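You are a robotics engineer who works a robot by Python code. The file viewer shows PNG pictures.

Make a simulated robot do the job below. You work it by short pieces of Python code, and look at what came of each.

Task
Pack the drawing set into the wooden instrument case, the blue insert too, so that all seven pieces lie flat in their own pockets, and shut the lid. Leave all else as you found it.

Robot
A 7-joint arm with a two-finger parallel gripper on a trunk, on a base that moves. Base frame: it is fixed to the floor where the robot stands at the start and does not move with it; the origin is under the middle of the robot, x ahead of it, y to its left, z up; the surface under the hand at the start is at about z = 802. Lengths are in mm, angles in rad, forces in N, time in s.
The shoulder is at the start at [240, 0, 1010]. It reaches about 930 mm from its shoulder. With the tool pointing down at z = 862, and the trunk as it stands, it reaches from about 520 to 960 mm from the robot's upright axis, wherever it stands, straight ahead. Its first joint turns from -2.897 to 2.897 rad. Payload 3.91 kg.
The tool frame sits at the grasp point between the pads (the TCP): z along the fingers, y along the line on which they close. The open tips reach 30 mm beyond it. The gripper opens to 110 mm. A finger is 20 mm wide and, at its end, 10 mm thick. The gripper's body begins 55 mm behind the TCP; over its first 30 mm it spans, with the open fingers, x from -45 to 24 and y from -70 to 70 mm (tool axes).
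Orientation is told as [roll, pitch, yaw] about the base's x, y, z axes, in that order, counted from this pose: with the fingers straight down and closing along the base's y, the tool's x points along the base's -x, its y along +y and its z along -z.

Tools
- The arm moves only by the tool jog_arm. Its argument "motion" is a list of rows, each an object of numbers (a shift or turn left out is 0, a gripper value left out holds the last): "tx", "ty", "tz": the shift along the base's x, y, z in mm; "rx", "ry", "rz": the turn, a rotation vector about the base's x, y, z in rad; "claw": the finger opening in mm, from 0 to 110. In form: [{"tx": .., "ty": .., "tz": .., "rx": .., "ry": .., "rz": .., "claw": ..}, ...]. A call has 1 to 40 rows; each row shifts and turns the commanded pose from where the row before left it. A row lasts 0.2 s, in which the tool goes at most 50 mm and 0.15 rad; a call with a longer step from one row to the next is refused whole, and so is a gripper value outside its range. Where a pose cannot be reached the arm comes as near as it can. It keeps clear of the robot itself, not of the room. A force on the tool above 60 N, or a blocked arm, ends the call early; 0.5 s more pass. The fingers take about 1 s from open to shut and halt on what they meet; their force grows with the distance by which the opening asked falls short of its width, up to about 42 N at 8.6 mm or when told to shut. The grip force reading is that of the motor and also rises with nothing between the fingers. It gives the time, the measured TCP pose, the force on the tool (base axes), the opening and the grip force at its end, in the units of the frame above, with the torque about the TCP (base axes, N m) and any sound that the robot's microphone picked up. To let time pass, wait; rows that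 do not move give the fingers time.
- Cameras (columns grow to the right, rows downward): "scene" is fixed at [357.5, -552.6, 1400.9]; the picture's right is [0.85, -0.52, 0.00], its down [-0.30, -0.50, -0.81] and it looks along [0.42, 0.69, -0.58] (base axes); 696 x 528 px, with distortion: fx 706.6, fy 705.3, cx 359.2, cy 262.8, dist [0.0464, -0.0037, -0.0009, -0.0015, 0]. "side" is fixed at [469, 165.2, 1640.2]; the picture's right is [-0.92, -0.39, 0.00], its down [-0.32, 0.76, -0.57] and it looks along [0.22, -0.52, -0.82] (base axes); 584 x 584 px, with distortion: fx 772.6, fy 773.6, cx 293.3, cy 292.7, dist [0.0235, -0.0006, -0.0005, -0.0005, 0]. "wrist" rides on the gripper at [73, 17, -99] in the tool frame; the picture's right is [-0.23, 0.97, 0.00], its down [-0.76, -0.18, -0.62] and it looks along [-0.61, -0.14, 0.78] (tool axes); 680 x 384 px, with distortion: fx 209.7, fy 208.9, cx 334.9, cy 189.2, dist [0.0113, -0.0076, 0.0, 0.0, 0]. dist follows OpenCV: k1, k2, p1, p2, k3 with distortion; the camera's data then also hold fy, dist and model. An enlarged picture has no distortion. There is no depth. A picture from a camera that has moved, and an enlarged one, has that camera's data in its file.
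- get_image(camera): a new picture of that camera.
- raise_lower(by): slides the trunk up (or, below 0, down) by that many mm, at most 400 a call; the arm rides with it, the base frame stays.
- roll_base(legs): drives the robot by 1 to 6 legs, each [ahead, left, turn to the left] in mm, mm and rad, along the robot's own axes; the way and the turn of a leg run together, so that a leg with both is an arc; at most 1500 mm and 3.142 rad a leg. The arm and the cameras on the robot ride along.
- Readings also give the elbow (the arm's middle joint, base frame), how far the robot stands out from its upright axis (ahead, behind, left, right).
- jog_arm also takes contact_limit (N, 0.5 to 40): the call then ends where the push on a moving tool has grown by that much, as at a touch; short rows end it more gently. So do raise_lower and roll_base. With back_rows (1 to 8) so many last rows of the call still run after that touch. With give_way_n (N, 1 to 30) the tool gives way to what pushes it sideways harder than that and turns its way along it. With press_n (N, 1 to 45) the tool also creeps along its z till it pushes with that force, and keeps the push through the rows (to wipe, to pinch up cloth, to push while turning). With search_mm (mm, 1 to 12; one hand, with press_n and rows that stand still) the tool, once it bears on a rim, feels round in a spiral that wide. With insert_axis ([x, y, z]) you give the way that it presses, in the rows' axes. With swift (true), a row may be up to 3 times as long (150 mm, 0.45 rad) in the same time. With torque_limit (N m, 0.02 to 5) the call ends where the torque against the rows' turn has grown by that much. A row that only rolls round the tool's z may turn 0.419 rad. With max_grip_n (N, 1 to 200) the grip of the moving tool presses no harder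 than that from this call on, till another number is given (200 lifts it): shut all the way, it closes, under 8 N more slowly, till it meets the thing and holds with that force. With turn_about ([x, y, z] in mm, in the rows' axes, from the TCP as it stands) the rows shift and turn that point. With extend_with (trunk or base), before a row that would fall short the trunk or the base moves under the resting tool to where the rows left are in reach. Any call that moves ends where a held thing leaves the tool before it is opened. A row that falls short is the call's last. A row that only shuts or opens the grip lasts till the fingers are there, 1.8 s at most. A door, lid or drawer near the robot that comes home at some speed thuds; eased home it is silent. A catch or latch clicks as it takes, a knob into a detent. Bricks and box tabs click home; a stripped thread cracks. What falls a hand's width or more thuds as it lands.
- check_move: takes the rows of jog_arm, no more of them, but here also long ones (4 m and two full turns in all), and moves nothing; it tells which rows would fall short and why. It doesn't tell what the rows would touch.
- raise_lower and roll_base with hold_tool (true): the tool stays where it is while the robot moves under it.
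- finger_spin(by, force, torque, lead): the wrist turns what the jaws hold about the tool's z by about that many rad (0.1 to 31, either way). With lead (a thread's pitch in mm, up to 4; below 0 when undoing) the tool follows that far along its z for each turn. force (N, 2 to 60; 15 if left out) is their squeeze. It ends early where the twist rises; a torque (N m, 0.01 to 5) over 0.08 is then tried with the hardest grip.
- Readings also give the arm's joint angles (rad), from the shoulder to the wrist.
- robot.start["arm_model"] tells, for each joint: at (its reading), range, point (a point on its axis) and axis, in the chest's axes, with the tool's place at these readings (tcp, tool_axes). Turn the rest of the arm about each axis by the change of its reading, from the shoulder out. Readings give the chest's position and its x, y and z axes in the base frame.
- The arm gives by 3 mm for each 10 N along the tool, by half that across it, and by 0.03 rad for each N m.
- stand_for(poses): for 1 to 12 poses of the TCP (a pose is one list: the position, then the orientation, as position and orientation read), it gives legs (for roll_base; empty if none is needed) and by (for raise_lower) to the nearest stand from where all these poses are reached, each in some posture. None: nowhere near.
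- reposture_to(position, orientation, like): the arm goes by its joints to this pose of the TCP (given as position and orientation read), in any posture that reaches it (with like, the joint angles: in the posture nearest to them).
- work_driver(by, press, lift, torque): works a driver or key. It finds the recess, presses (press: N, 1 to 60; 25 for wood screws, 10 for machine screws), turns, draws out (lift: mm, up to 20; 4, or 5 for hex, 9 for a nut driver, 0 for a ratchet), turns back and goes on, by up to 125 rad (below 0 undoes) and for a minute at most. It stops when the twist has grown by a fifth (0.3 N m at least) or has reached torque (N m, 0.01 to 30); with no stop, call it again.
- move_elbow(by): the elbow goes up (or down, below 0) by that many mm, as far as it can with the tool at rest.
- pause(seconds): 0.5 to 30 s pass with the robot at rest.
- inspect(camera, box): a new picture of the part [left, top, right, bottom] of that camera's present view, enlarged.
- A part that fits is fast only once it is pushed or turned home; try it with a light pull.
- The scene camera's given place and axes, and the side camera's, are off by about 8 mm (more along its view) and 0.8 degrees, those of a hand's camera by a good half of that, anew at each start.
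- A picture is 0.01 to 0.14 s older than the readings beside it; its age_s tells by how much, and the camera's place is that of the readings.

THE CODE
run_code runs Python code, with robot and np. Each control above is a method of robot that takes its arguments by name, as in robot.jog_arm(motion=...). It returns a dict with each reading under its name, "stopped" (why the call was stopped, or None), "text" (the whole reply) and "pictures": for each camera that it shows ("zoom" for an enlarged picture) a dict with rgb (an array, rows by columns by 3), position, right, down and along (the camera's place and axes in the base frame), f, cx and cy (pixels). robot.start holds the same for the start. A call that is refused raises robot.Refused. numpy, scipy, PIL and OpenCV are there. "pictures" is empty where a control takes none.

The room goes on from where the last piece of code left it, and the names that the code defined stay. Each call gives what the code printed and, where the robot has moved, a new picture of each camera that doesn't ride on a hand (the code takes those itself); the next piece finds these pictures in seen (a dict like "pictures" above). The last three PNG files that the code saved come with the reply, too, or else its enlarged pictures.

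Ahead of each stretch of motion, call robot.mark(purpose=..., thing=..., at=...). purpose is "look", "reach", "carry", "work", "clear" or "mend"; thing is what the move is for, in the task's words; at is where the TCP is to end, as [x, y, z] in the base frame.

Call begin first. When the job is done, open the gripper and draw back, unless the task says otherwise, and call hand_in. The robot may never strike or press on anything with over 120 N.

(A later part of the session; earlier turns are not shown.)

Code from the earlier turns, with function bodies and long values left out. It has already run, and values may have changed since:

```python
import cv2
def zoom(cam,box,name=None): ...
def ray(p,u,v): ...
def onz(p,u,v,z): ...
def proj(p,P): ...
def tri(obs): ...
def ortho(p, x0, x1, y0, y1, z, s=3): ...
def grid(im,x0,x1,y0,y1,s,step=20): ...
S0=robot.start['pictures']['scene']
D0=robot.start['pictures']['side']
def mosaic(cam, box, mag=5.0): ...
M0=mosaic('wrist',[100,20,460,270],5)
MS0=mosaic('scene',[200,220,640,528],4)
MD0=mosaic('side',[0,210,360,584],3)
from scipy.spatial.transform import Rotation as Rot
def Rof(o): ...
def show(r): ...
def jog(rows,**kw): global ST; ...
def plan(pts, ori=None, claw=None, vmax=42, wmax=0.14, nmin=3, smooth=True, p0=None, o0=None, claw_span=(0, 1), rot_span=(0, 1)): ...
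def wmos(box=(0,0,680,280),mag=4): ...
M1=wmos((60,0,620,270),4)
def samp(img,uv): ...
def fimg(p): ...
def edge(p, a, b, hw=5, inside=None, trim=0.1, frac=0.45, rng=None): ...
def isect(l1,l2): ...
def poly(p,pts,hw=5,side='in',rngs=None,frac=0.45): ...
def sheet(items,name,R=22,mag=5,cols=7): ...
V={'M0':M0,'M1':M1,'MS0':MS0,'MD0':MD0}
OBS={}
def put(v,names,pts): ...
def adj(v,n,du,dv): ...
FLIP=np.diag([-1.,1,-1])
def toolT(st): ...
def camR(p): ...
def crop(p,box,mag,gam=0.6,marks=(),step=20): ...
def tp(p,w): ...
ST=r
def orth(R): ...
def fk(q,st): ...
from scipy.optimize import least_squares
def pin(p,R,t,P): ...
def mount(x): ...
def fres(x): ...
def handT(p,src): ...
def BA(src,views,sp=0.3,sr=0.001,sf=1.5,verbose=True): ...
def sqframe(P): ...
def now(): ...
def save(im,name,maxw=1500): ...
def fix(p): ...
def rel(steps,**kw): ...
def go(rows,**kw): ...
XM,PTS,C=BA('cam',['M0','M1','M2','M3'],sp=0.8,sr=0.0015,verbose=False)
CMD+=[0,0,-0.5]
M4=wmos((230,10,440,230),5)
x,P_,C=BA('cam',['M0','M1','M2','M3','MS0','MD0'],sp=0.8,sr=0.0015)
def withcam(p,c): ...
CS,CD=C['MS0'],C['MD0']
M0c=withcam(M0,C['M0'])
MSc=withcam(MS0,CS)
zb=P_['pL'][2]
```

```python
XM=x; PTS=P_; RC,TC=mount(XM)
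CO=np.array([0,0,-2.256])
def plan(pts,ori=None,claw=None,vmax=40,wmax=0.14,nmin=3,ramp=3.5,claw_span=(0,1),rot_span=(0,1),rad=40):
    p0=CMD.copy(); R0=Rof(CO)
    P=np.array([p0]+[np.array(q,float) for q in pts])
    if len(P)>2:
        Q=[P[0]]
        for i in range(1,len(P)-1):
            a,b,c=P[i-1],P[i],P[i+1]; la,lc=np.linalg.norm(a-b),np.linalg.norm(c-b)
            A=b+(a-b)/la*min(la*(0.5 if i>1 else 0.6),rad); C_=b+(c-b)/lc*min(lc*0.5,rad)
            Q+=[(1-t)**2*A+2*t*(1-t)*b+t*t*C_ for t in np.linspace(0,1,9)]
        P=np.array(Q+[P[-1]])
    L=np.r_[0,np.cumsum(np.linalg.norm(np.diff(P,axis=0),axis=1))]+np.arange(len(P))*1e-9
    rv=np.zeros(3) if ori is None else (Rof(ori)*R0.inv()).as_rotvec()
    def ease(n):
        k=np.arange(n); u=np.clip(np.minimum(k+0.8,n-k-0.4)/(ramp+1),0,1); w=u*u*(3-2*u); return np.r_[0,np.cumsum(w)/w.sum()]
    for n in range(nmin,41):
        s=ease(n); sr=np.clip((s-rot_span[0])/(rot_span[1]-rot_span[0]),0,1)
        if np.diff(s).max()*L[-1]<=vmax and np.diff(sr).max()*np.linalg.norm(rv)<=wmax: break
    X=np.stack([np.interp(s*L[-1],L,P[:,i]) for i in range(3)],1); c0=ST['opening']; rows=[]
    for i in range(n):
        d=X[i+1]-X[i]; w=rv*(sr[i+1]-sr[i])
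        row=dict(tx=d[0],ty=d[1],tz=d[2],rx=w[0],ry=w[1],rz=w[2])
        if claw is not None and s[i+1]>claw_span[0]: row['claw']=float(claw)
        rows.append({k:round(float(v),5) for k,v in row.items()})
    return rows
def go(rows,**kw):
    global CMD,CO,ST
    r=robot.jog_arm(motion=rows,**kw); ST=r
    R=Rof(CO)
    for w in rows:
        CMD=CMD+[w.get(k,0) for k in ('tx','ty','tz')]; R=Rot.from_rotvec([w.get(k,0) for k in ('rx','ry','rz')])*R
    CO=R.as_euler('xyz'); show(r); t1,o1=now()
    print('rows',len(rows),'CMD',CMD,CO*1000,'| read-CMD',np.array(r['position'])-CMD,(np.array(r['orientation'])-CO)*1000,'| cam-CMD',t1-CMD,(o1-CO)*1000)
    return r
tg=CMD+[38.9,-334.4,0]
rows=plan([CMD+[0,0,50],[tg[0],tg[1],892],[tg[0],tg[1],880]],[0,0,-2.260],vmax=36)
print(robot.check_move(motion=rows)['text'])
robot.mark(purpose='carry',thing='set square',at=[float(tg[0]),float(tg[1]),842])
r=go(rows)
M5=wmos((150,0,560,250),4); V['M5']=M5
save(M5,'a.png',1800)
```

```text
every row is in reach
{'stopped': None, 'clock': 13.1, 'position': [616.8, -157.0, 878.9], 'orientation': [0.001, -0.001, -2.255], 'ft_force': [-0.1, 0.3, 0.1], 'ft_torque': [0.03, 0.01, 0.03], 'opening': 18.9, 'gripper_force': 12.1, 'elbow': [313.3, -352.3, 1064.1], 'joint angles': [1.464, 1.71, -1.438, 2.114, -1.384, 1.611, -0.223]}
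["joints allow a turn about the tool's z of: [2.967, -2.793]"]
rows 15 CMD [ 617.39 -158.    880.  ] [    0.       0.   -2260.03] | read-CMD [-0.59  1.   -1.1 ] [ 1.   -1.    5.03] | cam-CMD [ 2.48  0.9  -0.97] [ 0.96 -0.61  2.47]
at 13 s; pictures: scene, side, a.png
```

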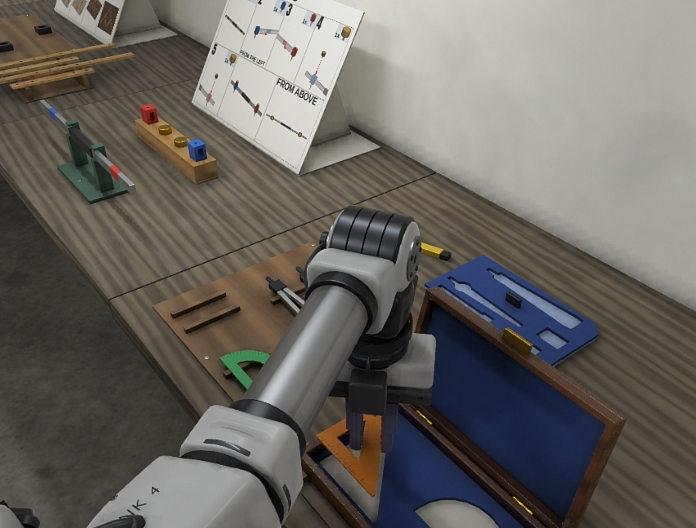

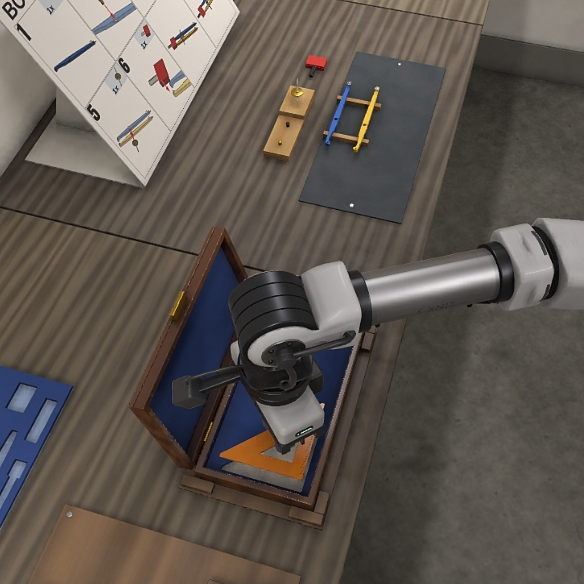

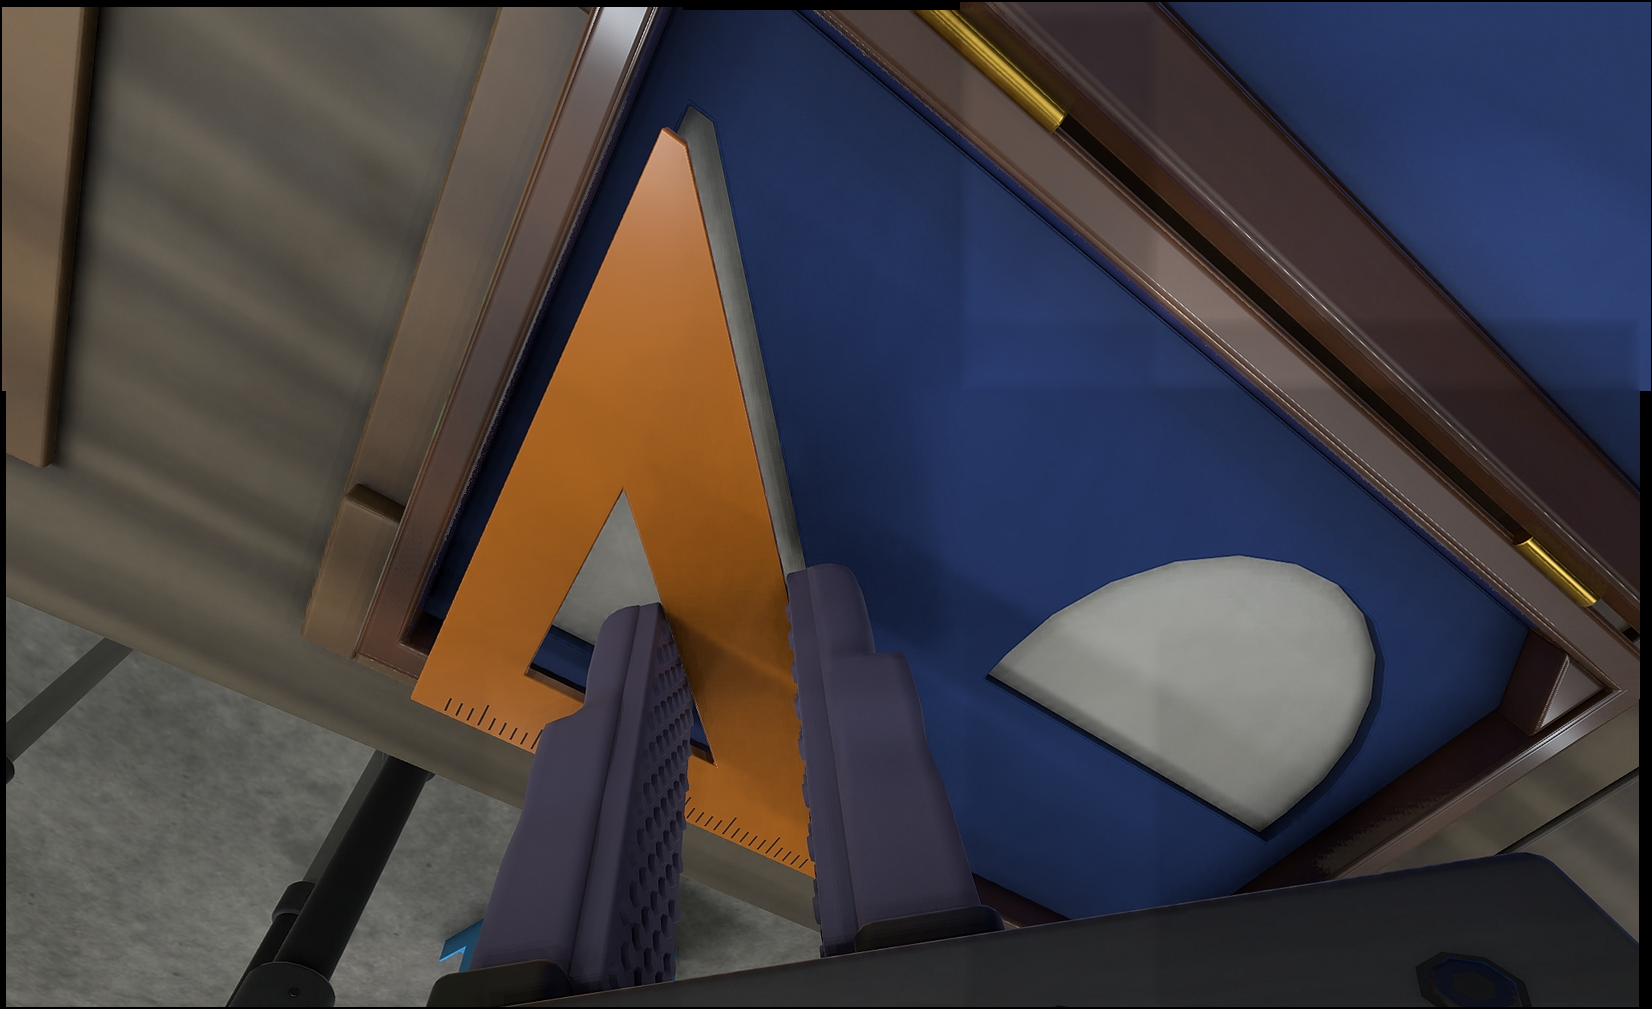

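```python
put('M5','pL pR cNL cFR tC1 tC2 matNR h2 h3 h4',[(986,677),(1265,841),(401,643),(1617,690),(690,100),(717,119),(47,467),(1060,124),(1524,543),(1593,601)])
put('M0','cFR h3 h4 tB1 tB2',[(378,921),(471,913),(428,922),(407,625),(410,632)])
put('MS0','tC1 tC2 tB1 tB2 h2 h3 h4',[(747,792),(755,798),(690,1199),(705,1192),(922,810),(1243,1097),(1317,1163)])
put('MD0','cFR h3 h4',[(792,290),(737,386),(754,338)])
sheet([(v+' '+n,V[v],q) for (v,n),q in OBS.items() if v=='M5' or n in 'cFR h2 h3 h4 tB1 tB2 tC1 tC2'.split()],'a.png',R=18,mag=5,cols=9)
```

```text
at 13 s; pictures: a.png
```

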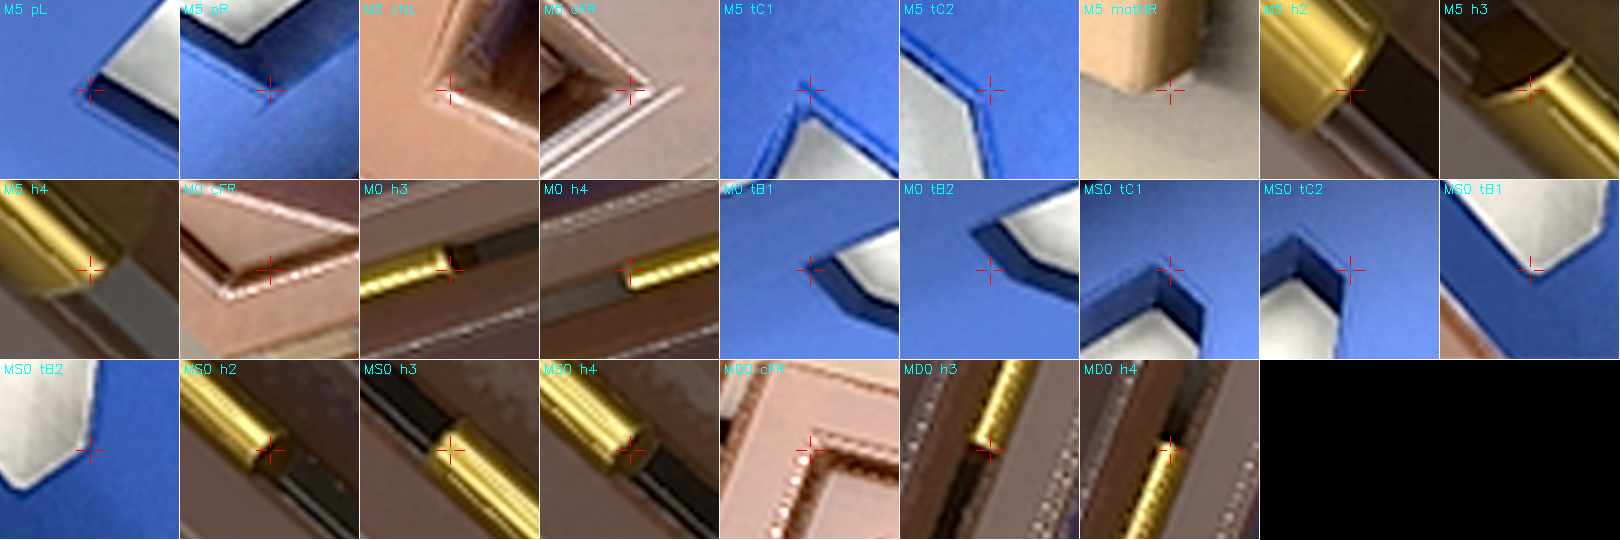

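```python
for a in [('M5','pL',-2,1),('M5','pR',-1.6,1.4),('M5','cNL',-2,0),('M5','cFR',5,0),('M5','tC1',-1,0),('M5','tC2',-2.6,1),('M5','matNR',-6,0),('M0','cFR',-8,4),('M0','h3',-.6,-2),('M0','h4',-.4,1),('M0','tB1',-.6,-.4),('M0','tB2',2.6,1.6),('MS0','tC1',-1.6,-2),('MS0','tC2',-1.4,0),('MS0','tB1',0,1),('MS0','tB2',-1,0),('MS0','h3',-1,-1),('MS0','h4',1,0),('MD0','cFR',1,-1),('MD0','h3',-1,-1),('MD0','h4',0,-1),('M5','h3',-2,-2),('M5','h2',-2,-2),('M5','h4',-2,0)]: adj(*a)
VIEWS=['M0','M1','M2','M3','M5','MS0','MD0']
x,P_,C=BA('cam',VIEWS,sp=0.8,sr=0.0015)
print({n:q.round(1).tolist() for n,q in P_.items() if n[0] in 'ctph'})
XM=x; PTS=P_; RC,TC=mount(XM); CS,CD=C['MS0'],C['MD0']
M5c=withcam(M5,C['M5']); R5=C['M5'][0]@RC.T; t5=C['M5'][1]-R5@TC; print('hand',t5,t5-CMD,Rot.from_matrix(R5@FLIP).as_euler('xyz')*1000)
zb=np.mean([P_[n][2] for n in 'pL pR tC1 tC2 tB1 tB2'.split()]); print('zb',zb)
def toolcam(p):
    q=dict(p); q.update(position=TC,right=RC[:,0],down=RC[:,1],along=RC[:,2]); return q
# in-hand pose of the set square from its edges
def sq_edges(p,A,B,Cc,a,b,c,r_ab,r_bc):
    ins=(np.array(a)+A)/2
    ca=edge(p,Cc,A,inside=ins); bc=edge(p,Cc,B,inside=ins,rng=r_bc)
    a1=edge(p,A,B,inside=ins,rng=r_ab[0]); a2=edge(p,A,B,inside=ins,rng=r_ab[1])
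    ab=np.array([a1[0]+(a1[1]-a1[0])*np.mean(r_ab[0]),a2[0]+(a2[1]-a2[0])*np.mean(r_ab[1])])
    return {'sqA':isect(ca,ab),'sqB':isect(ab,bc),'sqC':isect(bc,ca)}
q=sq_edges(M5,(411,698),(856,895),(677,104),(523,674),None,None,((0.03,0.25),(0.64,0.88)),(0.08,0.55)); print(q)
q.update(sqa=np.array([523.5,674.5]),sqb=np.array([717,767.]),sqc=np.array([623.5,486]))
names=list(q); Pm=np.array([PTS[n] for n in names]); Pm[:,2]=0; c0=Pm.mean(0); Pm-=c0
def f(y): return (proj(M5c,Rot.from_rotvec(y[:3]).apply(Pm)+y[3:])-np.array([q[n] for n in names])).ravel()
s=least_squares(f,np.r_[0,0,0,c0[0]+39,c0[1]-334,851]); print(s.x[:3]*1000,s.fun)
H=dict(zip(names,Rot.from_rotvec(s.x[:3]).apply(Pm)+s.x[3:])); print({n:v.round(1).tolist() for n,v in H.items()})
print({n:(R5.T@(v-t5)).round(1).tolist() for n,v in H.items()})
def sd(P,a,b):
    d=(np.array(b)-a)[:2]; d=d/np.linalg.norm(d); return float(d[0]*(P[1]-a[1])-d[1]*(P[0]-a[0]))
tA=onz(withcam(MS0,CS),*OBS[('MS0','tA')],zb); print('tA',tA)
for nm,a,b,ps in (('AB',tA,P_['tB1'],'AB'),('BC',P_['tB2'],P_['tC2'],'BC'),('CA',P_['tC1'],tA,'CA')):
    print(nm,np.degrees(np.arctan2(*(b-a)[1::-1])),[round(sd(H['sq'+k],a,b),2) for k in ps])
hy=edge(M5,(715,120),(808,568),hw=4,inside=(900,300),frac=0.25); hy3=[onz(M5c,*u,zb) for u in hy]; print('hyp in M5',hy3,[round(sd(H['sq'+k],hy3[1],hy3[0]),2) for k in 'BC'])
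fr=edge(M5,(551,626),(592,646),hw=4); print('front floor edge',[onz(M5c,*u,zb-3.5) for u in fr], [sd(onz(M5c,*u,zb-3.5),tA,P_['tB1']) for u in fr])
```

```text
cam cost 69.2 rot [-0.04 -0.01  0.34] t [ 0.66 -1.09  9.04] cam in tool [ 68.09  16.56 -91.25] fing [ 9.6   0.76 32.09] fres 0.59
   M0 rms 0.5 max 1.7 mrad [-0.68 -0.3  -0.62] mm [ 0.76 -0.27  0.74]
   M1 rms 0.31 max 0.7 mrad [0.53 0.59 1.22] mm [-0.07  0.17 -0.3 ]
   M2 rms 0.55 max 1.5 mrad [ 0.07 -0.16 -1.9 ] mm [-0.16 -0.81 -0.6 ]
   M3 rms 0.32 max 0.5 mrad [-0.13 -0.25  1.45] mm [0.22 0.85 0.35]
   M5 rms 0.31 max 0.7 mrad [-0.4  -0.45  0.41] mm [-0.75  0.17 -0.19]
   MS0 rms 0.69 max 3.5 mrad [ 8.97 -4.5  -4.2 ] mm [ 0.06 -5.08  5.2 ]
   MD0 rms 0.77 max 2.6 mrad [ 6.92  0.9  -3.73] mm [ 0.02 -5.92 -2.55]
{'cFR': [709.5, -319.4, 824.9], 'cNL': [566.5, -112.5, 824.2], 'h2': [699.5, -151.4, 825.6], 'h3': [711.3, -267.1, 825.7], 'h4': [714.0, -291.0, 825.4], 'pL': [627.3, -220.5, 811.0], 'pR': [636.7, -316.5, 811.9], 'pinF': [802.1, -2.8, 803.6], 'prR': [559.5, -14.2, 812.7], 'pra': [563.6, 60.4, 812.8], 'prb': [568.7, 8.7, 813.0], 'tB1': [586.2, -212.0, 811.0], 'tB2': [590.1, -212.1, 811.3], 'tC1': [670.4, -109.3, 811.2], 'tC2': [670.7, -113.6, 811.7]}
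hand [ 619.12 -156.93  878.83] [ 1.73  1.07 -1.17] [    1.56    -0.63 -2257.15]
zb 811.3470632391014
{'sqA': array([409.12, 698.18]), 'sqB': array([855.17, 895.91]), 'sqC': array([674.44,  99.09])}
[-5.55  1.7  -1.69] [ 0.48  0.48  0.83  0.41  0.38 -0.23  0.1   0.03 -1.74 -1.19 -0.18  0.53]
{'sqA': [576.2, -118.7, 849.8], 'sqB': [585.8, -213.3, 850.4], 'sqC': [670.6, -109.3, 849.6], 'sqa': [592.5, -132.0, 849.9], 'sqb': [596.1, -169.3, 850.1], 'sqc': [629.8, -128.2, 849.8]}
{'sqA': [2.4, -57.4, 28.9], 'sqB': [-64.7, 9.9, 28.5], 'sqC': [69.5, 9.6, 29.2], 'sqa': [2.4, -36.5, 28.9], 'sqb': [-24.1, -10.0, 28.7], 'sqc': [29.0, -10.0, 29.0]}
tA [ 576.14 -119.16  811.35]
AB -83.81216591886763 [0.14, -0.51]
BC 50.701122277948734 [2.57, 2.84]
CA -174.01411852015295 [0.01, -0.42]
hyp in M5 [array([ 670.53, -113.46,  811.35]), array([ 623.42, -171.29,  811.35])] [2.62, 2.57]
front floor edge [array([ 578.85, -136.85,  807.85]), array([ 579.84, -146.57,  807.85])] [0.7951275497741812, 0.7311915446934765]
at 13 s; pictures: none, as the robot has not moved
```

```python
rows=plan([CMD+[1.3,-1.1,-33]],vmax=9,ramp=2.5)
r=go(rows)
M6=wmos((200,0,560,240),5); V['M6']=M6
save(M6,'a.png',1800)
```

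```text
{'stopped': None, 'clock': 14.7, 'position': [618.9, -159.0, 847.2], 'orientation': [0.003, 0.001, -2.255], 'ft_force': [0.3, 0.5, -0.1], 'ft_torque': [-0.01, 0.03, 0.01], 'opening': 18.9, 'gripper_force': 12.7, 'elbow': [314.0, -352.7, 1047.6], 'joint angles': [1.461, 1.674, -1.51, 2.122, -1.452, 1.569, -0.22]}
["joints allow a turn about the tool's z of: [3.142, -2.793]"]
rows 7 CMD [ 618.69 -159.1   847.  ] [    0.       0.   -2260.03] | read-CMD [0.21 0.1  0.2 ] [3.   1.   5.03] | cam-CMD [2.94 1.53 0.1 ] [-0.39 -1.26  2.6 ]
scale 1.0066666666666666
at 15 s; pictures: scene, side, a.png
```

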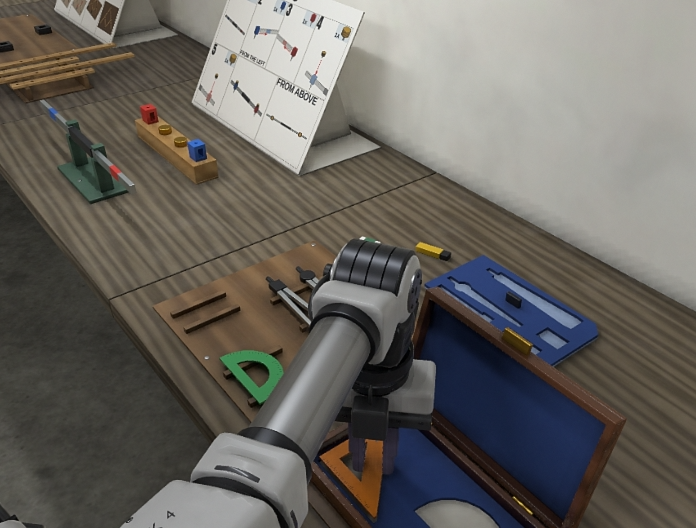

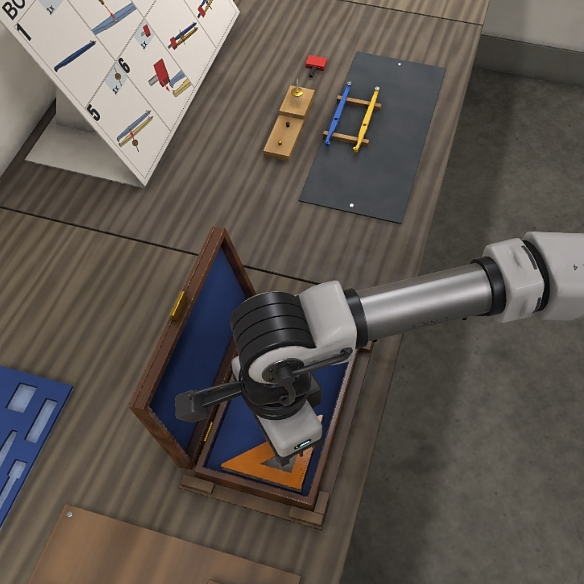

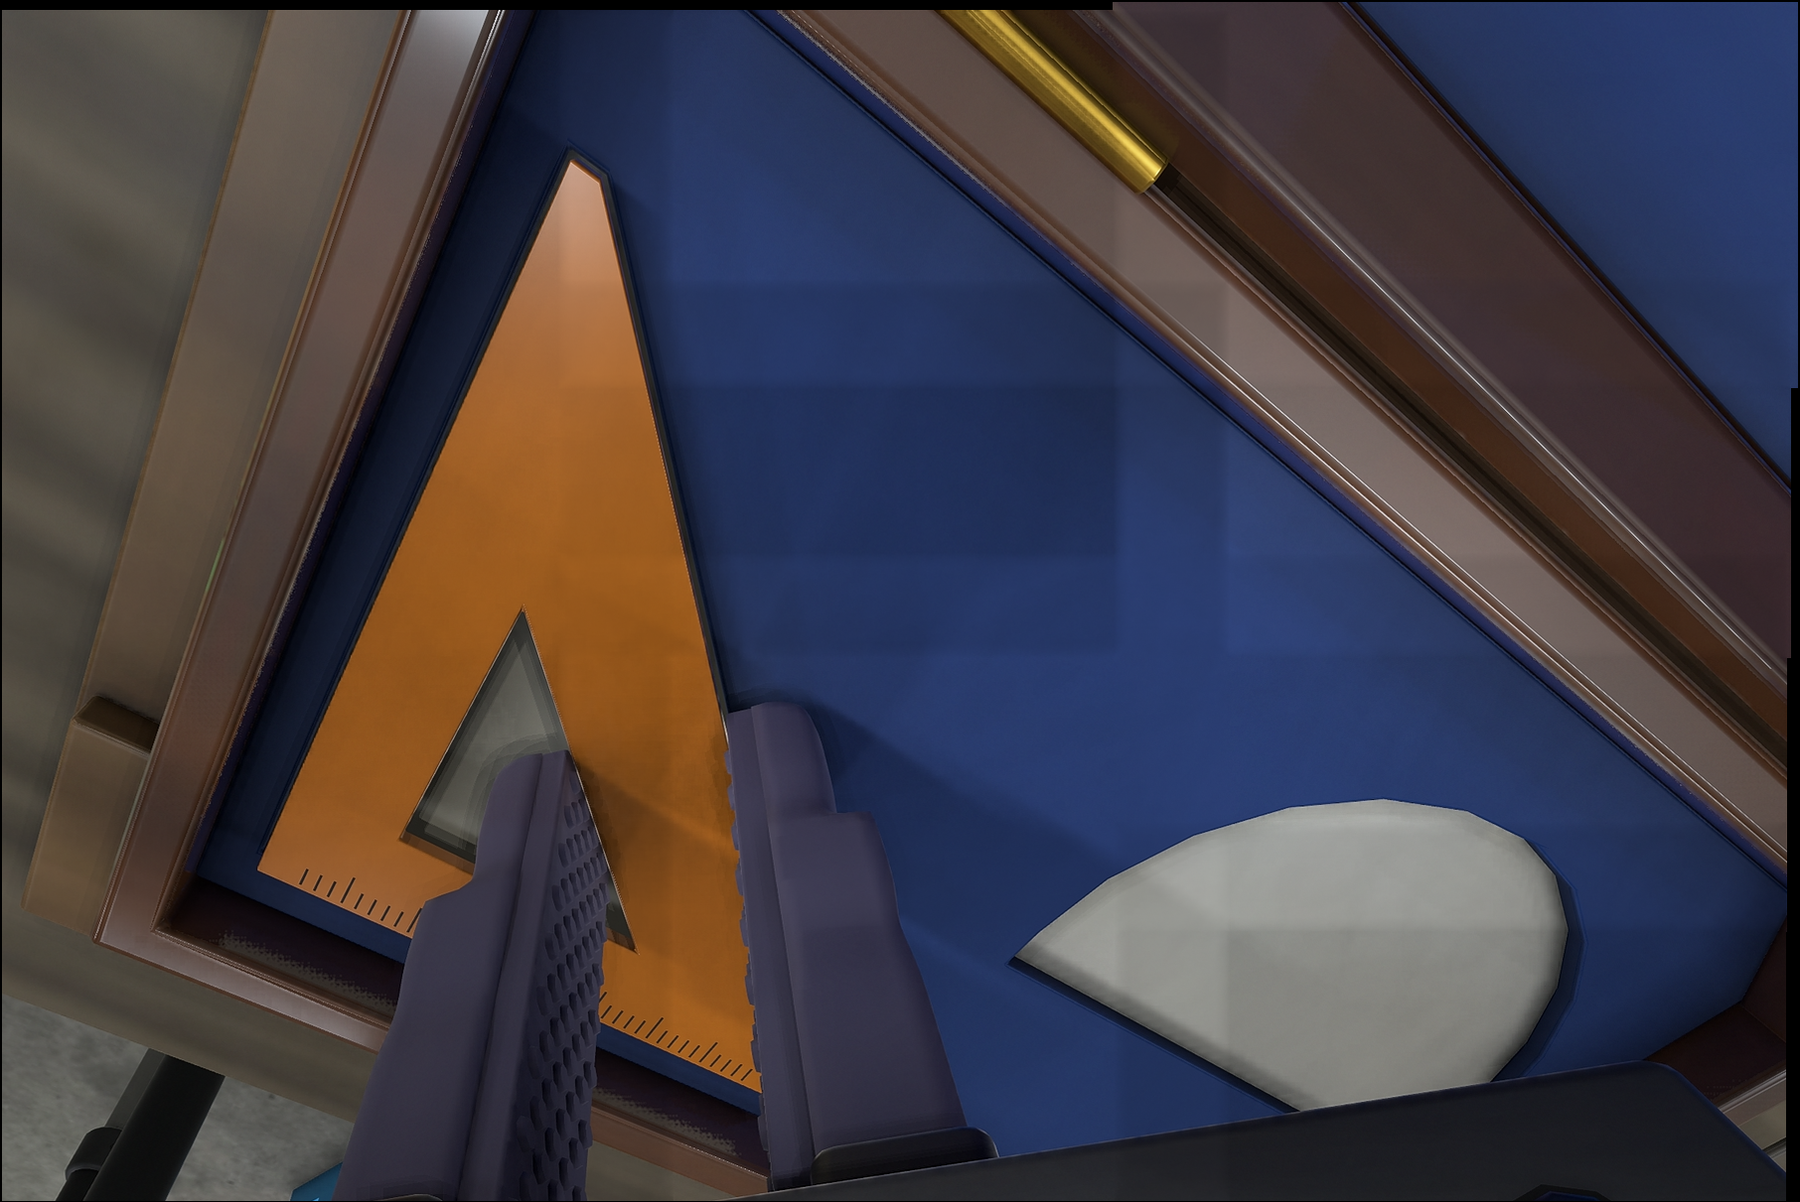

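```python
k=M6['rgb'].shape[1]/1800
put('M6','pL cNL h2 tC1 tC2',np.array([(1007,963),(153,929),(1153,176),(569,146),(609,176)])*k)
sheet([(v+' '+n,V[v],q) for (v,n),q in OBS.items() if v=='M6'],'a.png',R=18,mag=5,cols=5)
def pnp(v,sp=0.8,sr=0.0015,P=None):
    P=P or PTS; p=V[v]; names=[n for (w,n) in OBS if w==v and n in P]; R0,t0=handT(p,'cam')
    X=np.array([P[n] for n in names]); U=np.array([OBS[(v,n)] for n in names])
    def pose(d): R=Rot.from_rotvec(d[:3]).as_matrix()@R0; return R,t0+d[3:]
    def f(d):
        R,t=pose(d); return np.r_[(pin(p,R@RC,t+R@TC,X)-U).ravel(),d[:3]/sr,d[3:]/sp]
    s=least_squares(f,np.zeros(6),x_scale=[1e-3]*3+[1]*3,loss='soft_l1',f_scale=2); R,t=pose(s.x)
    print(v,'hand',t,'-CMD',t-CMD,Rot.from_matrix(R@FLIP).as_euler('xyz')*1000,'res',s.fun[:-6].round(1))
    q=withcam(p,(R@RC,t+R@TC)); q.update(R=R,t=t); return q
M6c=pnp('M6')
INH={n:R5.T@(v-t5) for n,v in H.items()}
H6={n:M6c['R']@v+M6c['t'] for n,v in INH.items()}; print({n:v.round(1).tolist() for n,v in H6.items()})
for nm,a,b,ps in (('AB',tA,P_['tB1'],'AB'),('BC',P_['tB2'],P_['tC2'],'BC'),('CA',P_['tC1'],tA,'CA')):
    print(nm,[round(sd(H6['sq'+k_],a,b),2) for k_ in ps])
def overlay(p,x0,x1,y0,y1,z,s,polys,gam=0.55):
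    im=ortho(p,x0,x1,y0,y1,z,s); im=np.ascontiguousarray(((im/255.)**gam*255).astype(np.uint8))
    for P,col in polys:
        P=np.array(P); uv=np.stack([(y1-P[:,1])*s,(x1-P[:,0])*s],1)
        cv2.polylines(im,[np.round(uv*16).astype(np.int32)],True,col,1,cv2.LINE_AA,4)
    return im
save(overlay(M6c,565,680,-220,-100,zb,9,[([H6['sq'+k_] for k_ in 'ABC'],(0,255,0))]),'b.png')
```

```text
M6 hand [ 621.32 -157.69  846.29] -CMD [ 2.63  1.41 -0.71] [   -0.16    -1.03 -2257.41] res [-0.   0.9  3.7  1.2 -1.1  3.5  0.4 -3.3 -0.6 -2.3]
{'sqA': [578.4, -119.4, 817.4], 'sqB': [588.0, -214.0, 817.8], 'sqC': [672.8, -110.0, 817.0], 'sqa': [594.6, -132.7, 817.4], 'sqb': [598.3, -170.1, 817.6], 'sqc': [631.9, -129.0, 817.3]}
AB [2.21, 1.54]
BC [0.45, 0.69]
CA [0.98, 0.52]
at 15 s; pictures: a.png, b.png
```

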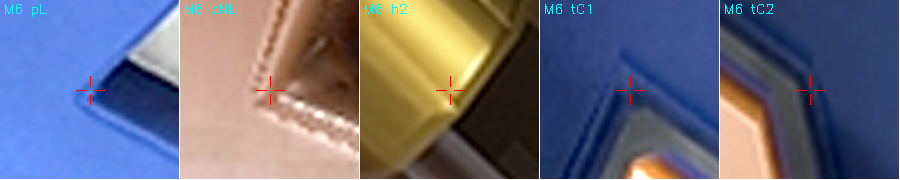

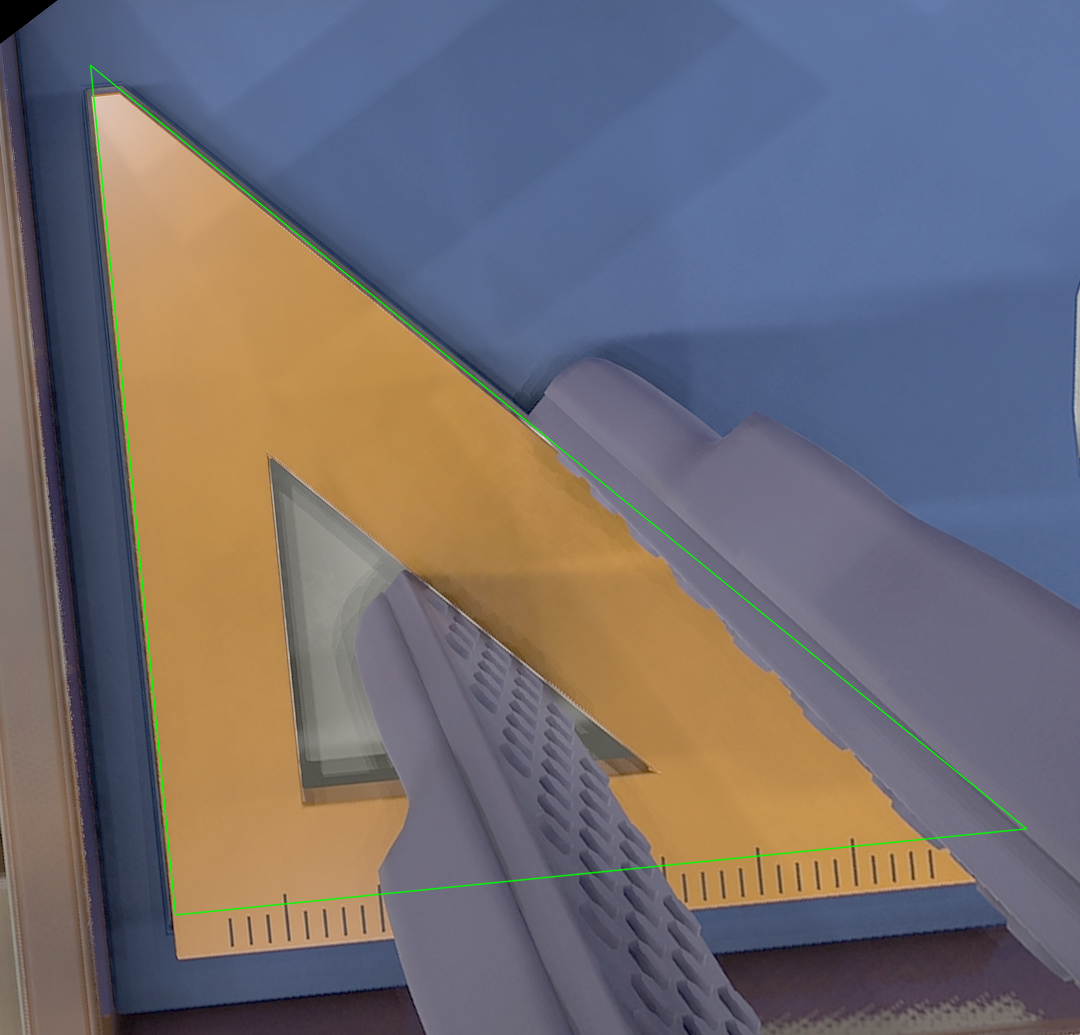

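```python
r=go([dict(tx=-0.3,tz=-1.6),dict(tx=-0.1,tz=-1.4),dict(tz=-1.0),dict(tz=-0.7),dict(tz=-0.5),dict(tz=0),dict(tz=0)],contact_limit=3)
M7=wmos((240,10,400,230),5)
save(crop(M7,(0,0,M7['rgb'].shape[1],M7['rgb'].shape[0]),1,step=100),'a.png')
```

```text
{'stopped': None, 'clock': 16.3, 'position': [618.9, -158.6, 843.5], 'orientation': [0.003, 0.001, -2.255], 'ft_force': [-1.6, 0.0, 2.0], 'ft_torque': [0.0, -0.02, -0.01], 'opening': 19.2, 'gripper_force': 12.3, 'elbow': [313.8, -352.7, 1047.4], 'joint angles': [1.463, 1.669, -1.518, 2.126, -1.461, 1.564, -0.22]}
['mean force: [-0.92, 0.73, 1.48]', "joints allow a turn about the tool's z of: [3.142, -2.793]"]
rows 7 CMD [ 618.29 -159.1   841.8 ] [    0.       0.   -2260.03] | read-CMD [0.61 0.5  1.7 ] [3.   1.   5.03] | cam-CMD [ 1.3   1.26 -0.32] [1.17 0.05 3.78]
at 16 s; pictures: scene, side, a.png
```

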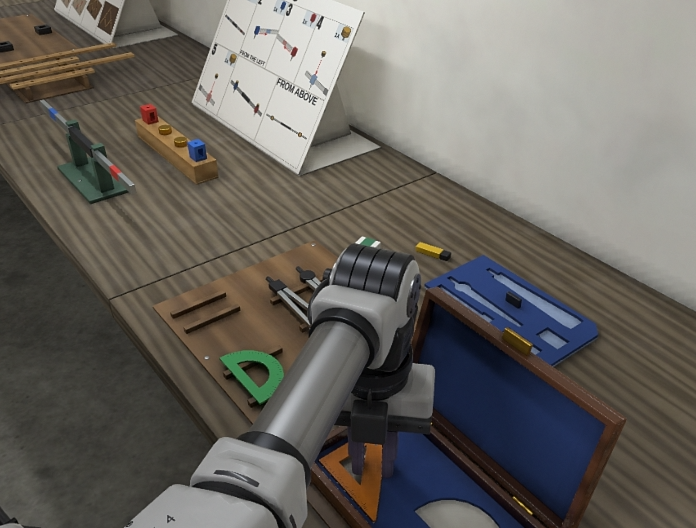

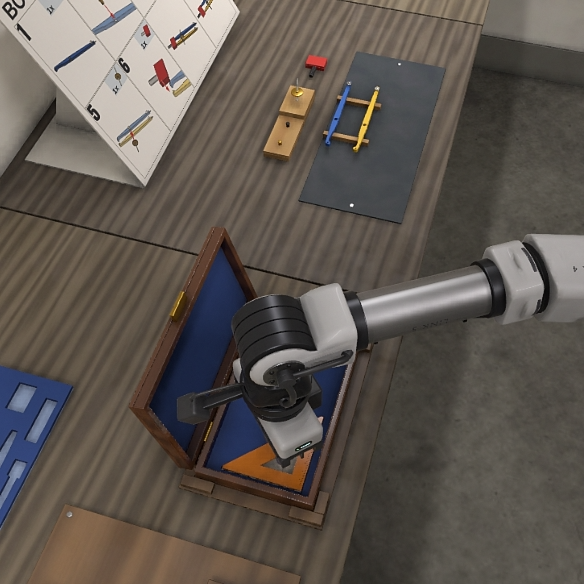

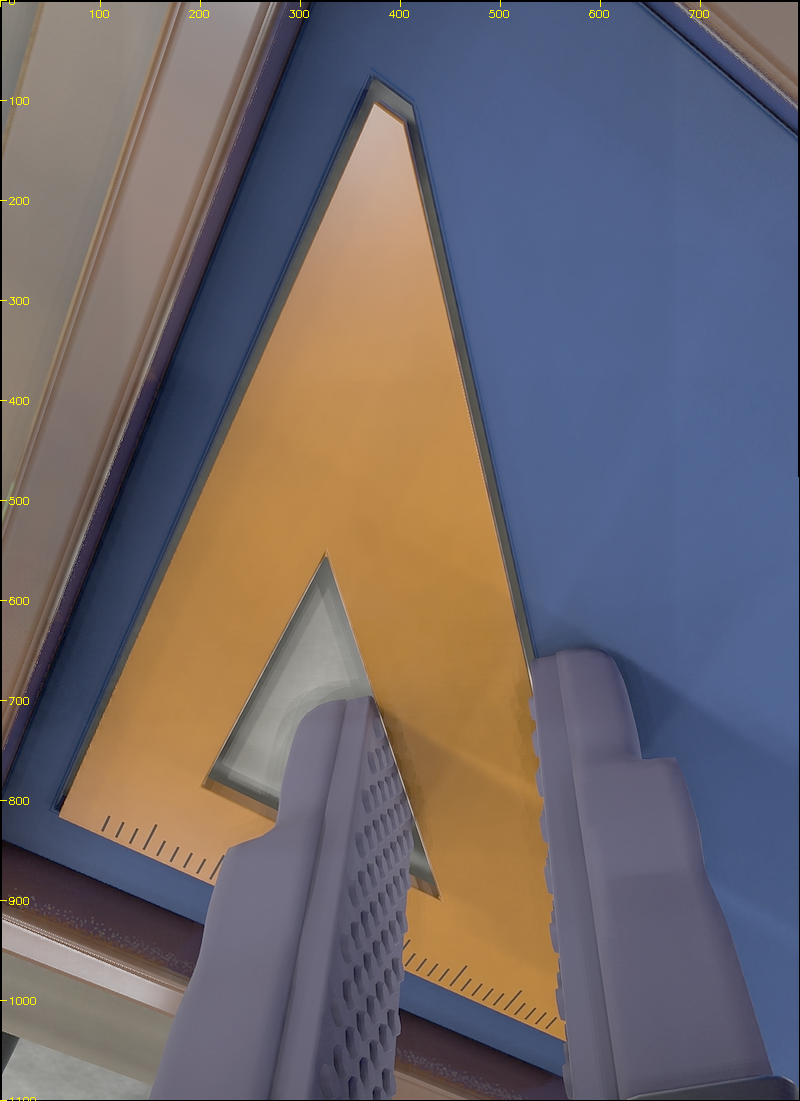

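```python
M7=wmos((200,0,560,240),5); V['M7']=M7
for a in [('M6','pL',-1.6,1.6),('M6','cNL',-1.6,2),('M6','tC1',-1.2,-4.4),('M6','tC2',-1,-3),('M6','h2',1,-1)]: adj(*a)
M6c=pnp('M6')
def track(va,pa,vb,pb,names,R=14,srch=14):
    # carry corner picks from one view to the next by warping a level patch
    for n in names:
        P=PTS[n] if n in PTS else None
        ua=OBS[(va,n)]; z=P[2]; P=onz(pa,*ua,z); ub=proj(pb,P)[0]
        g=np.mgrid[-R:R+1,-R:R+1][::-1].reshape(2,-1).T+ub
        D=np.array(pb['along'])+((g[:,0]-pb['cx'])/pb['f'])[:,None]*pb['right']+((g[:,1]-pb['cy'])/pb['f'])[:,None]*pb['down']
        W=pb['position']+D*((z-pb['position'][2])/D[:,2])[:,None]
        T=samp(fimg(pa),proj(pa,W)).reshape(2*R+1,2*R+1,3).astype(np.float32)
        g2=np.mgrid[-R-srch:R+srch+1,-R-srch:R+srch+1][::-1].reshape(2,-1).T+ub
        I=samp(fimg(pb),g2).reshape(2*(R+srch)+1,-1,3).astype(np.float32)
        m=cv2.matchTemplate(I,T,cv2.TM_CCOEFF_NORMED); j,i=np.unravel_index(m.argmax(),m.shape)
        sub=lambda a,b,c:0.5*(a-c)/(a-2*b+c)
        if 0<i<2*srch and 0<j<2*srch:
            OBS[(vb,n)]=ub+[i-srch+sub(*m[j,i-1:i+2]),j-srch+sub(*m[j-1:j+2,i])]
        print(n,round(float(m.max()),2),i-srch,j-srch,end=' | ')
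    print()
track('M6',M6c,'M7',fix(M7),['pL','cNL','h2','tC1','tC2'],R=9)
M7c=pnp('M7')
def sqpose(pc,INHp):
    pr={n:proj(pc,pc['R']@v+pc['t'])[0] for n,v in INHp.items()}
    q=sq_edges(pc,pr['sqA'],pr['sqB'],pr['sqC'],pr['sqa'],None,None,((0.03,0.25),(0.64,0.88)),(0.08,0.55))
    print({n:(q[n]-pr[n]).round(1).tolist() for n in q})
sqpose(M6c,INH); sqpose(M7c,INH)
for pc in (M6c,M7c):
    H6={n:pc['R']@v+pc['t'] for n,v in INH.items()}; print({n:v.round(1).tolist() for n,v in H6.items()})
    for nm,a,b,ps in (('AB',tA,P_['tB1'],'AB'),('BC',P_['tB2'],P_['tC2'],'BC'),('CA',P_['tC1'],tA,'CA')):
        print(nm,[round(sd(H6['sq'+k_],a,b),2) for k_ in ps],end=' ')
    print()
def look(cam,P,half,mag=None):
    # enlarged picture of a fixed camera round the point P, with the fitted camera pose
    c={'scene':CS,'side':CD}[cam]; base={'scene':S0,'side':D0}[cam]
    u=proj(withcam(base,c),P)[0]; W,Hh=base['rgb'].shape[1],base['rgb'].shape[0]; hv=half*Hh/W
    l=int(np.clip(u[0]-half,0,W-2*half)); t=int(np.clip(u[1]-hv,0,Hh-2*hv))
    return withcam(zoom(cam,[l,t,l+int(2*half),t+int(2*hv)]),c)
zs=look('side',[605,-150,811],55); zc=look('scene',[605,-165,811],60)
save(np.hstack([cv2.resize(zs['rgb'],(700,700),interpolation=cv2.INTER_CUBIC),cv2.resize(zc['rgb'],(922,700),interpolation=cv2.INTER_CUBIC)]),'a.png',1700)
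```

```text
M6 hand [ 621.26 -157.91  845.79] -CMD [2.97 1.19 3.99] [    0.45    -1.11 -2256.46] res [ 1.2  0.6  1.9  0.2 -0.7  2.7  0.  -1.3 -0.9 -1.5]
pL 0.99 -6 1 | cNL 0.97 -5 1 | h2 1.0 -10 5 | tC1 0.89 -8 4 | tC2 0.88 -8 4 | 
M7 hand [ 620.24 -158.25  841.53] -CMD [ 1.95  0.85 -0.27] [    1.88     0.2  -2255.7 ] res [ 1.2  0.7  1.5  0.4 -0.8  2.7  0.  -1.6 -0.6 -1.7]
{'sqA': [-0.2, -0.3], 'sqB': [-0.6, -0.2], 'sqC': [-0.3, 1.3]}
{'sqA': [-0.0, -0.2], 'sqB': [-0.6, -0.2], 'sqC': [-0.3, 2.1]}
{'sqA': [578.3, -119.7, 816.9], 'sqB': [588.0, -214.3, 817.3], 'sqC': [672.7, -110.2, 816.5], 'sqa': [594.5, -133.0, 816.9], 'sqb': [598.3, -170.3, 817.1], 'sqc': [631.9, -129.2, 816.8]}
AB [2.1, 1.52] BC [0.27, 0.64] CA [1.16, 0.79] 
{'sqA': [577.3, -120.1, 812.5], 'sqB': [587.1, -214.7, 813.0], 'sqC': [671.7, -110.5, 812.4], 'sqa': [593.6, -133.4, 812.6], 'sqb': [597.3, -170.7, 812.8], 'sqc': [630.9, -129.5, 812.5]}
AB [1.07, 0.56] BC [0.76, 1.23] CA [1.35, 1.05]
at 16 s; pictures: a.png
```

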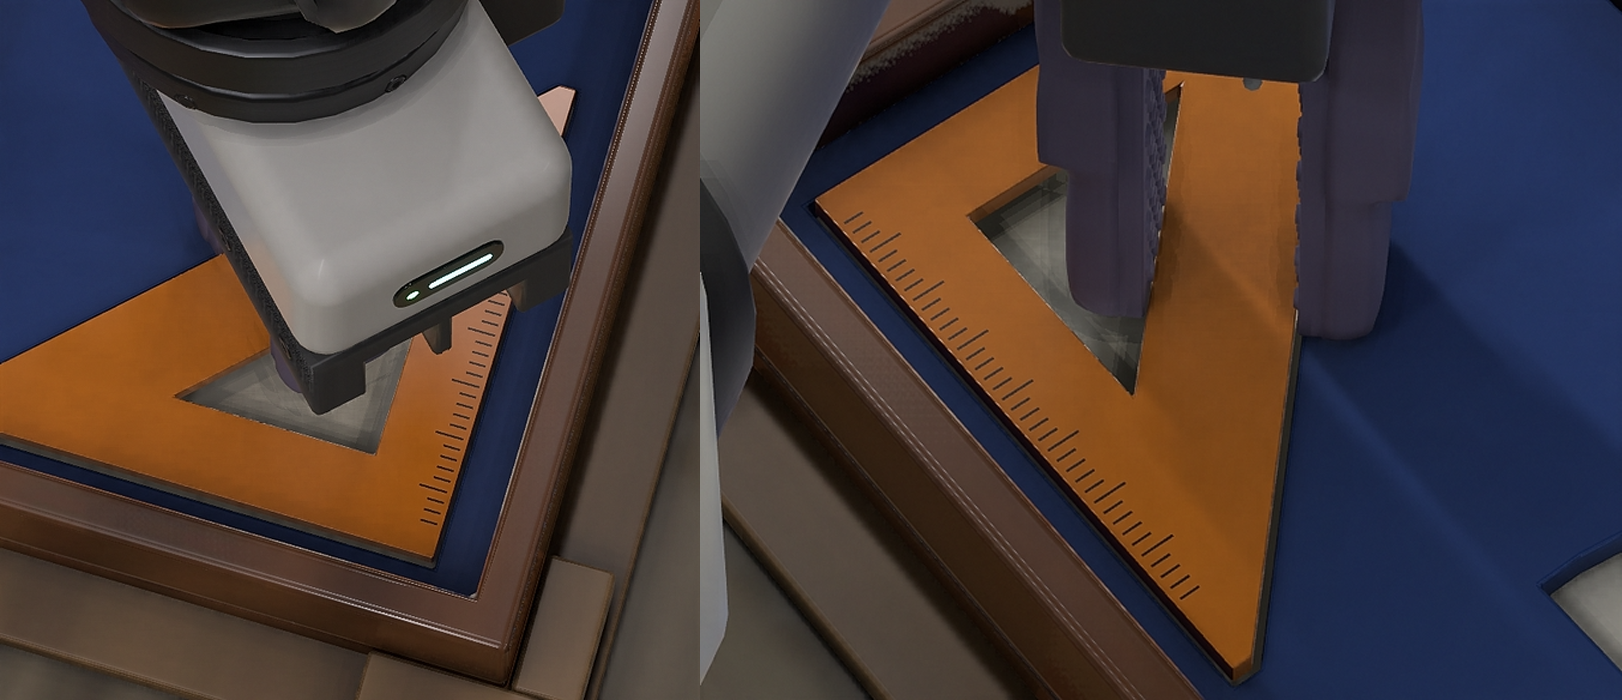

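```python
M0c=withcam(M0,C['M0']); M1c=withcam(M1,C['M1'])
zp=812.9
eo=edge(M0,(852,433),(1113,331),inside=(985,400),hw=4); ei=edge(M0,(924,443),(1064,390),inside=(985,400),hw=4)
eo3=np.array([onz(M0c,*u,zp) for u in eo]); ei3=np.array([onz(M0c,*u,zp) for u in ei])
dirp=(eo3[1]-eo3[0])[:2]; Lp=np.linalg.norm(dirp); dirp/=Lp; print(eo3,ei3,Lp,np.degrees(np.arctan2(dirp[1],dirp[0])),sd(ei3.mean(0),eo3[0],eo3[1]))
GP=(eo3.mean(0)+ei3.mean(0))/2; print(GP)
OFF=np.array([2.1,0.8,-0.8])
robot.mark(purpose='clear',thing='set square',at=[618,-159,885])
r=go([dict(claw=24.5),dict(tz=0),dict(tz=1.5),dict(tz=4)])
yawp=np.arctan2(dirp[1],dirp[0])-np.pi
hov=np.array([GP[0],GP[1],858])-OFF
rows=plan([[CMD[0],CMD[1],892],[hov[0],hov[1],885],hov],[0,0,yawp],claw=20,claw_span=(0.3,1),rot_span=(0.1,0.9),vmax=36)
print(robot.check_move(motion=rows)['text'])
robot.mark(purpose='reach',thing='protractor',at=[float(GP[0]),float(GP[1]),841])
r=go(rows)
M8=wmos((170,0,560,240),4); V['M8']=M8
save(M8,'a.png',1800)
zs=look('side',[620,-190,811],90); save(zs,'b.png')
```

```text
[[559.36 -14.27 812.9 ]
 [549.58  81.26 812.9 ]] [[568.95   8.39 812.9 ]
 [563.43  60.44 812.9 ]] 96.02082758136929 95.84350288273573 -11.750899466902771
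[560.33  33.96 812.9 ]
{'stopped': None, 'clock': 18.0, 'position': [618.6, -159.8, 848.2], 'orientation': [0.002, 0.001, -2.261], 'ft_force': [-0.2, 0.6, 0.4], 'ft_torque': [0.01, 0.03, 0.0], 'opening': 24.3, 'gripper_force': 0.1, 'elbow': [312.5, -352.3, 1047.1], 'joint angles': [1.463, 1.669, -1.499, 2.121, -1.452, 1.581, -0.218]}
["joints allow a turn about the tool's z of: [3.142, -2.793]"]
rows 4 CMD [ 618.29 -159.1   847.3 ] [    0.       0.   -2260.03] | read-CMD [ 0.31 -0.7   0.9 ] [ 2.    1.   -0.97] | cam-CMD [ 3.09 -0.1  -0.15] [ 0.22 -0.7  -0.34]
every row is in reach
{'stopped': None, 'clock': 20.7, 'position': [558.4, 34.4, 859.3], 'orientation': [0.002, 0.003, -1.467], 'ft_force': [-1.1, 0.1, -0.6], 'ft_torque': [-0.01, -0.01, 0.02], 'opening': 20.0, 'gripper_force': 0.2, 'elbow': [426.7, -304.3, 1060.1], 'joint angles': [1.114, 1.705, -1.433, 2.405, -1.379, 1.56, -0.374]}
["joints allow a turn about the tool's z of: [3.491, -2.618]"]
rows 12 CMD [558.23  33.16 858.8 ] [    0.       0.   -1468.79] | read-CMD [0.17 1.24 0.5 ] [2.   3.   1.79] | cam-CMD [ 2.28  0.65 -0.11] [0.88 2.7  1.92]
at 21 s; pictures: scene, side, a.png, b.png
```

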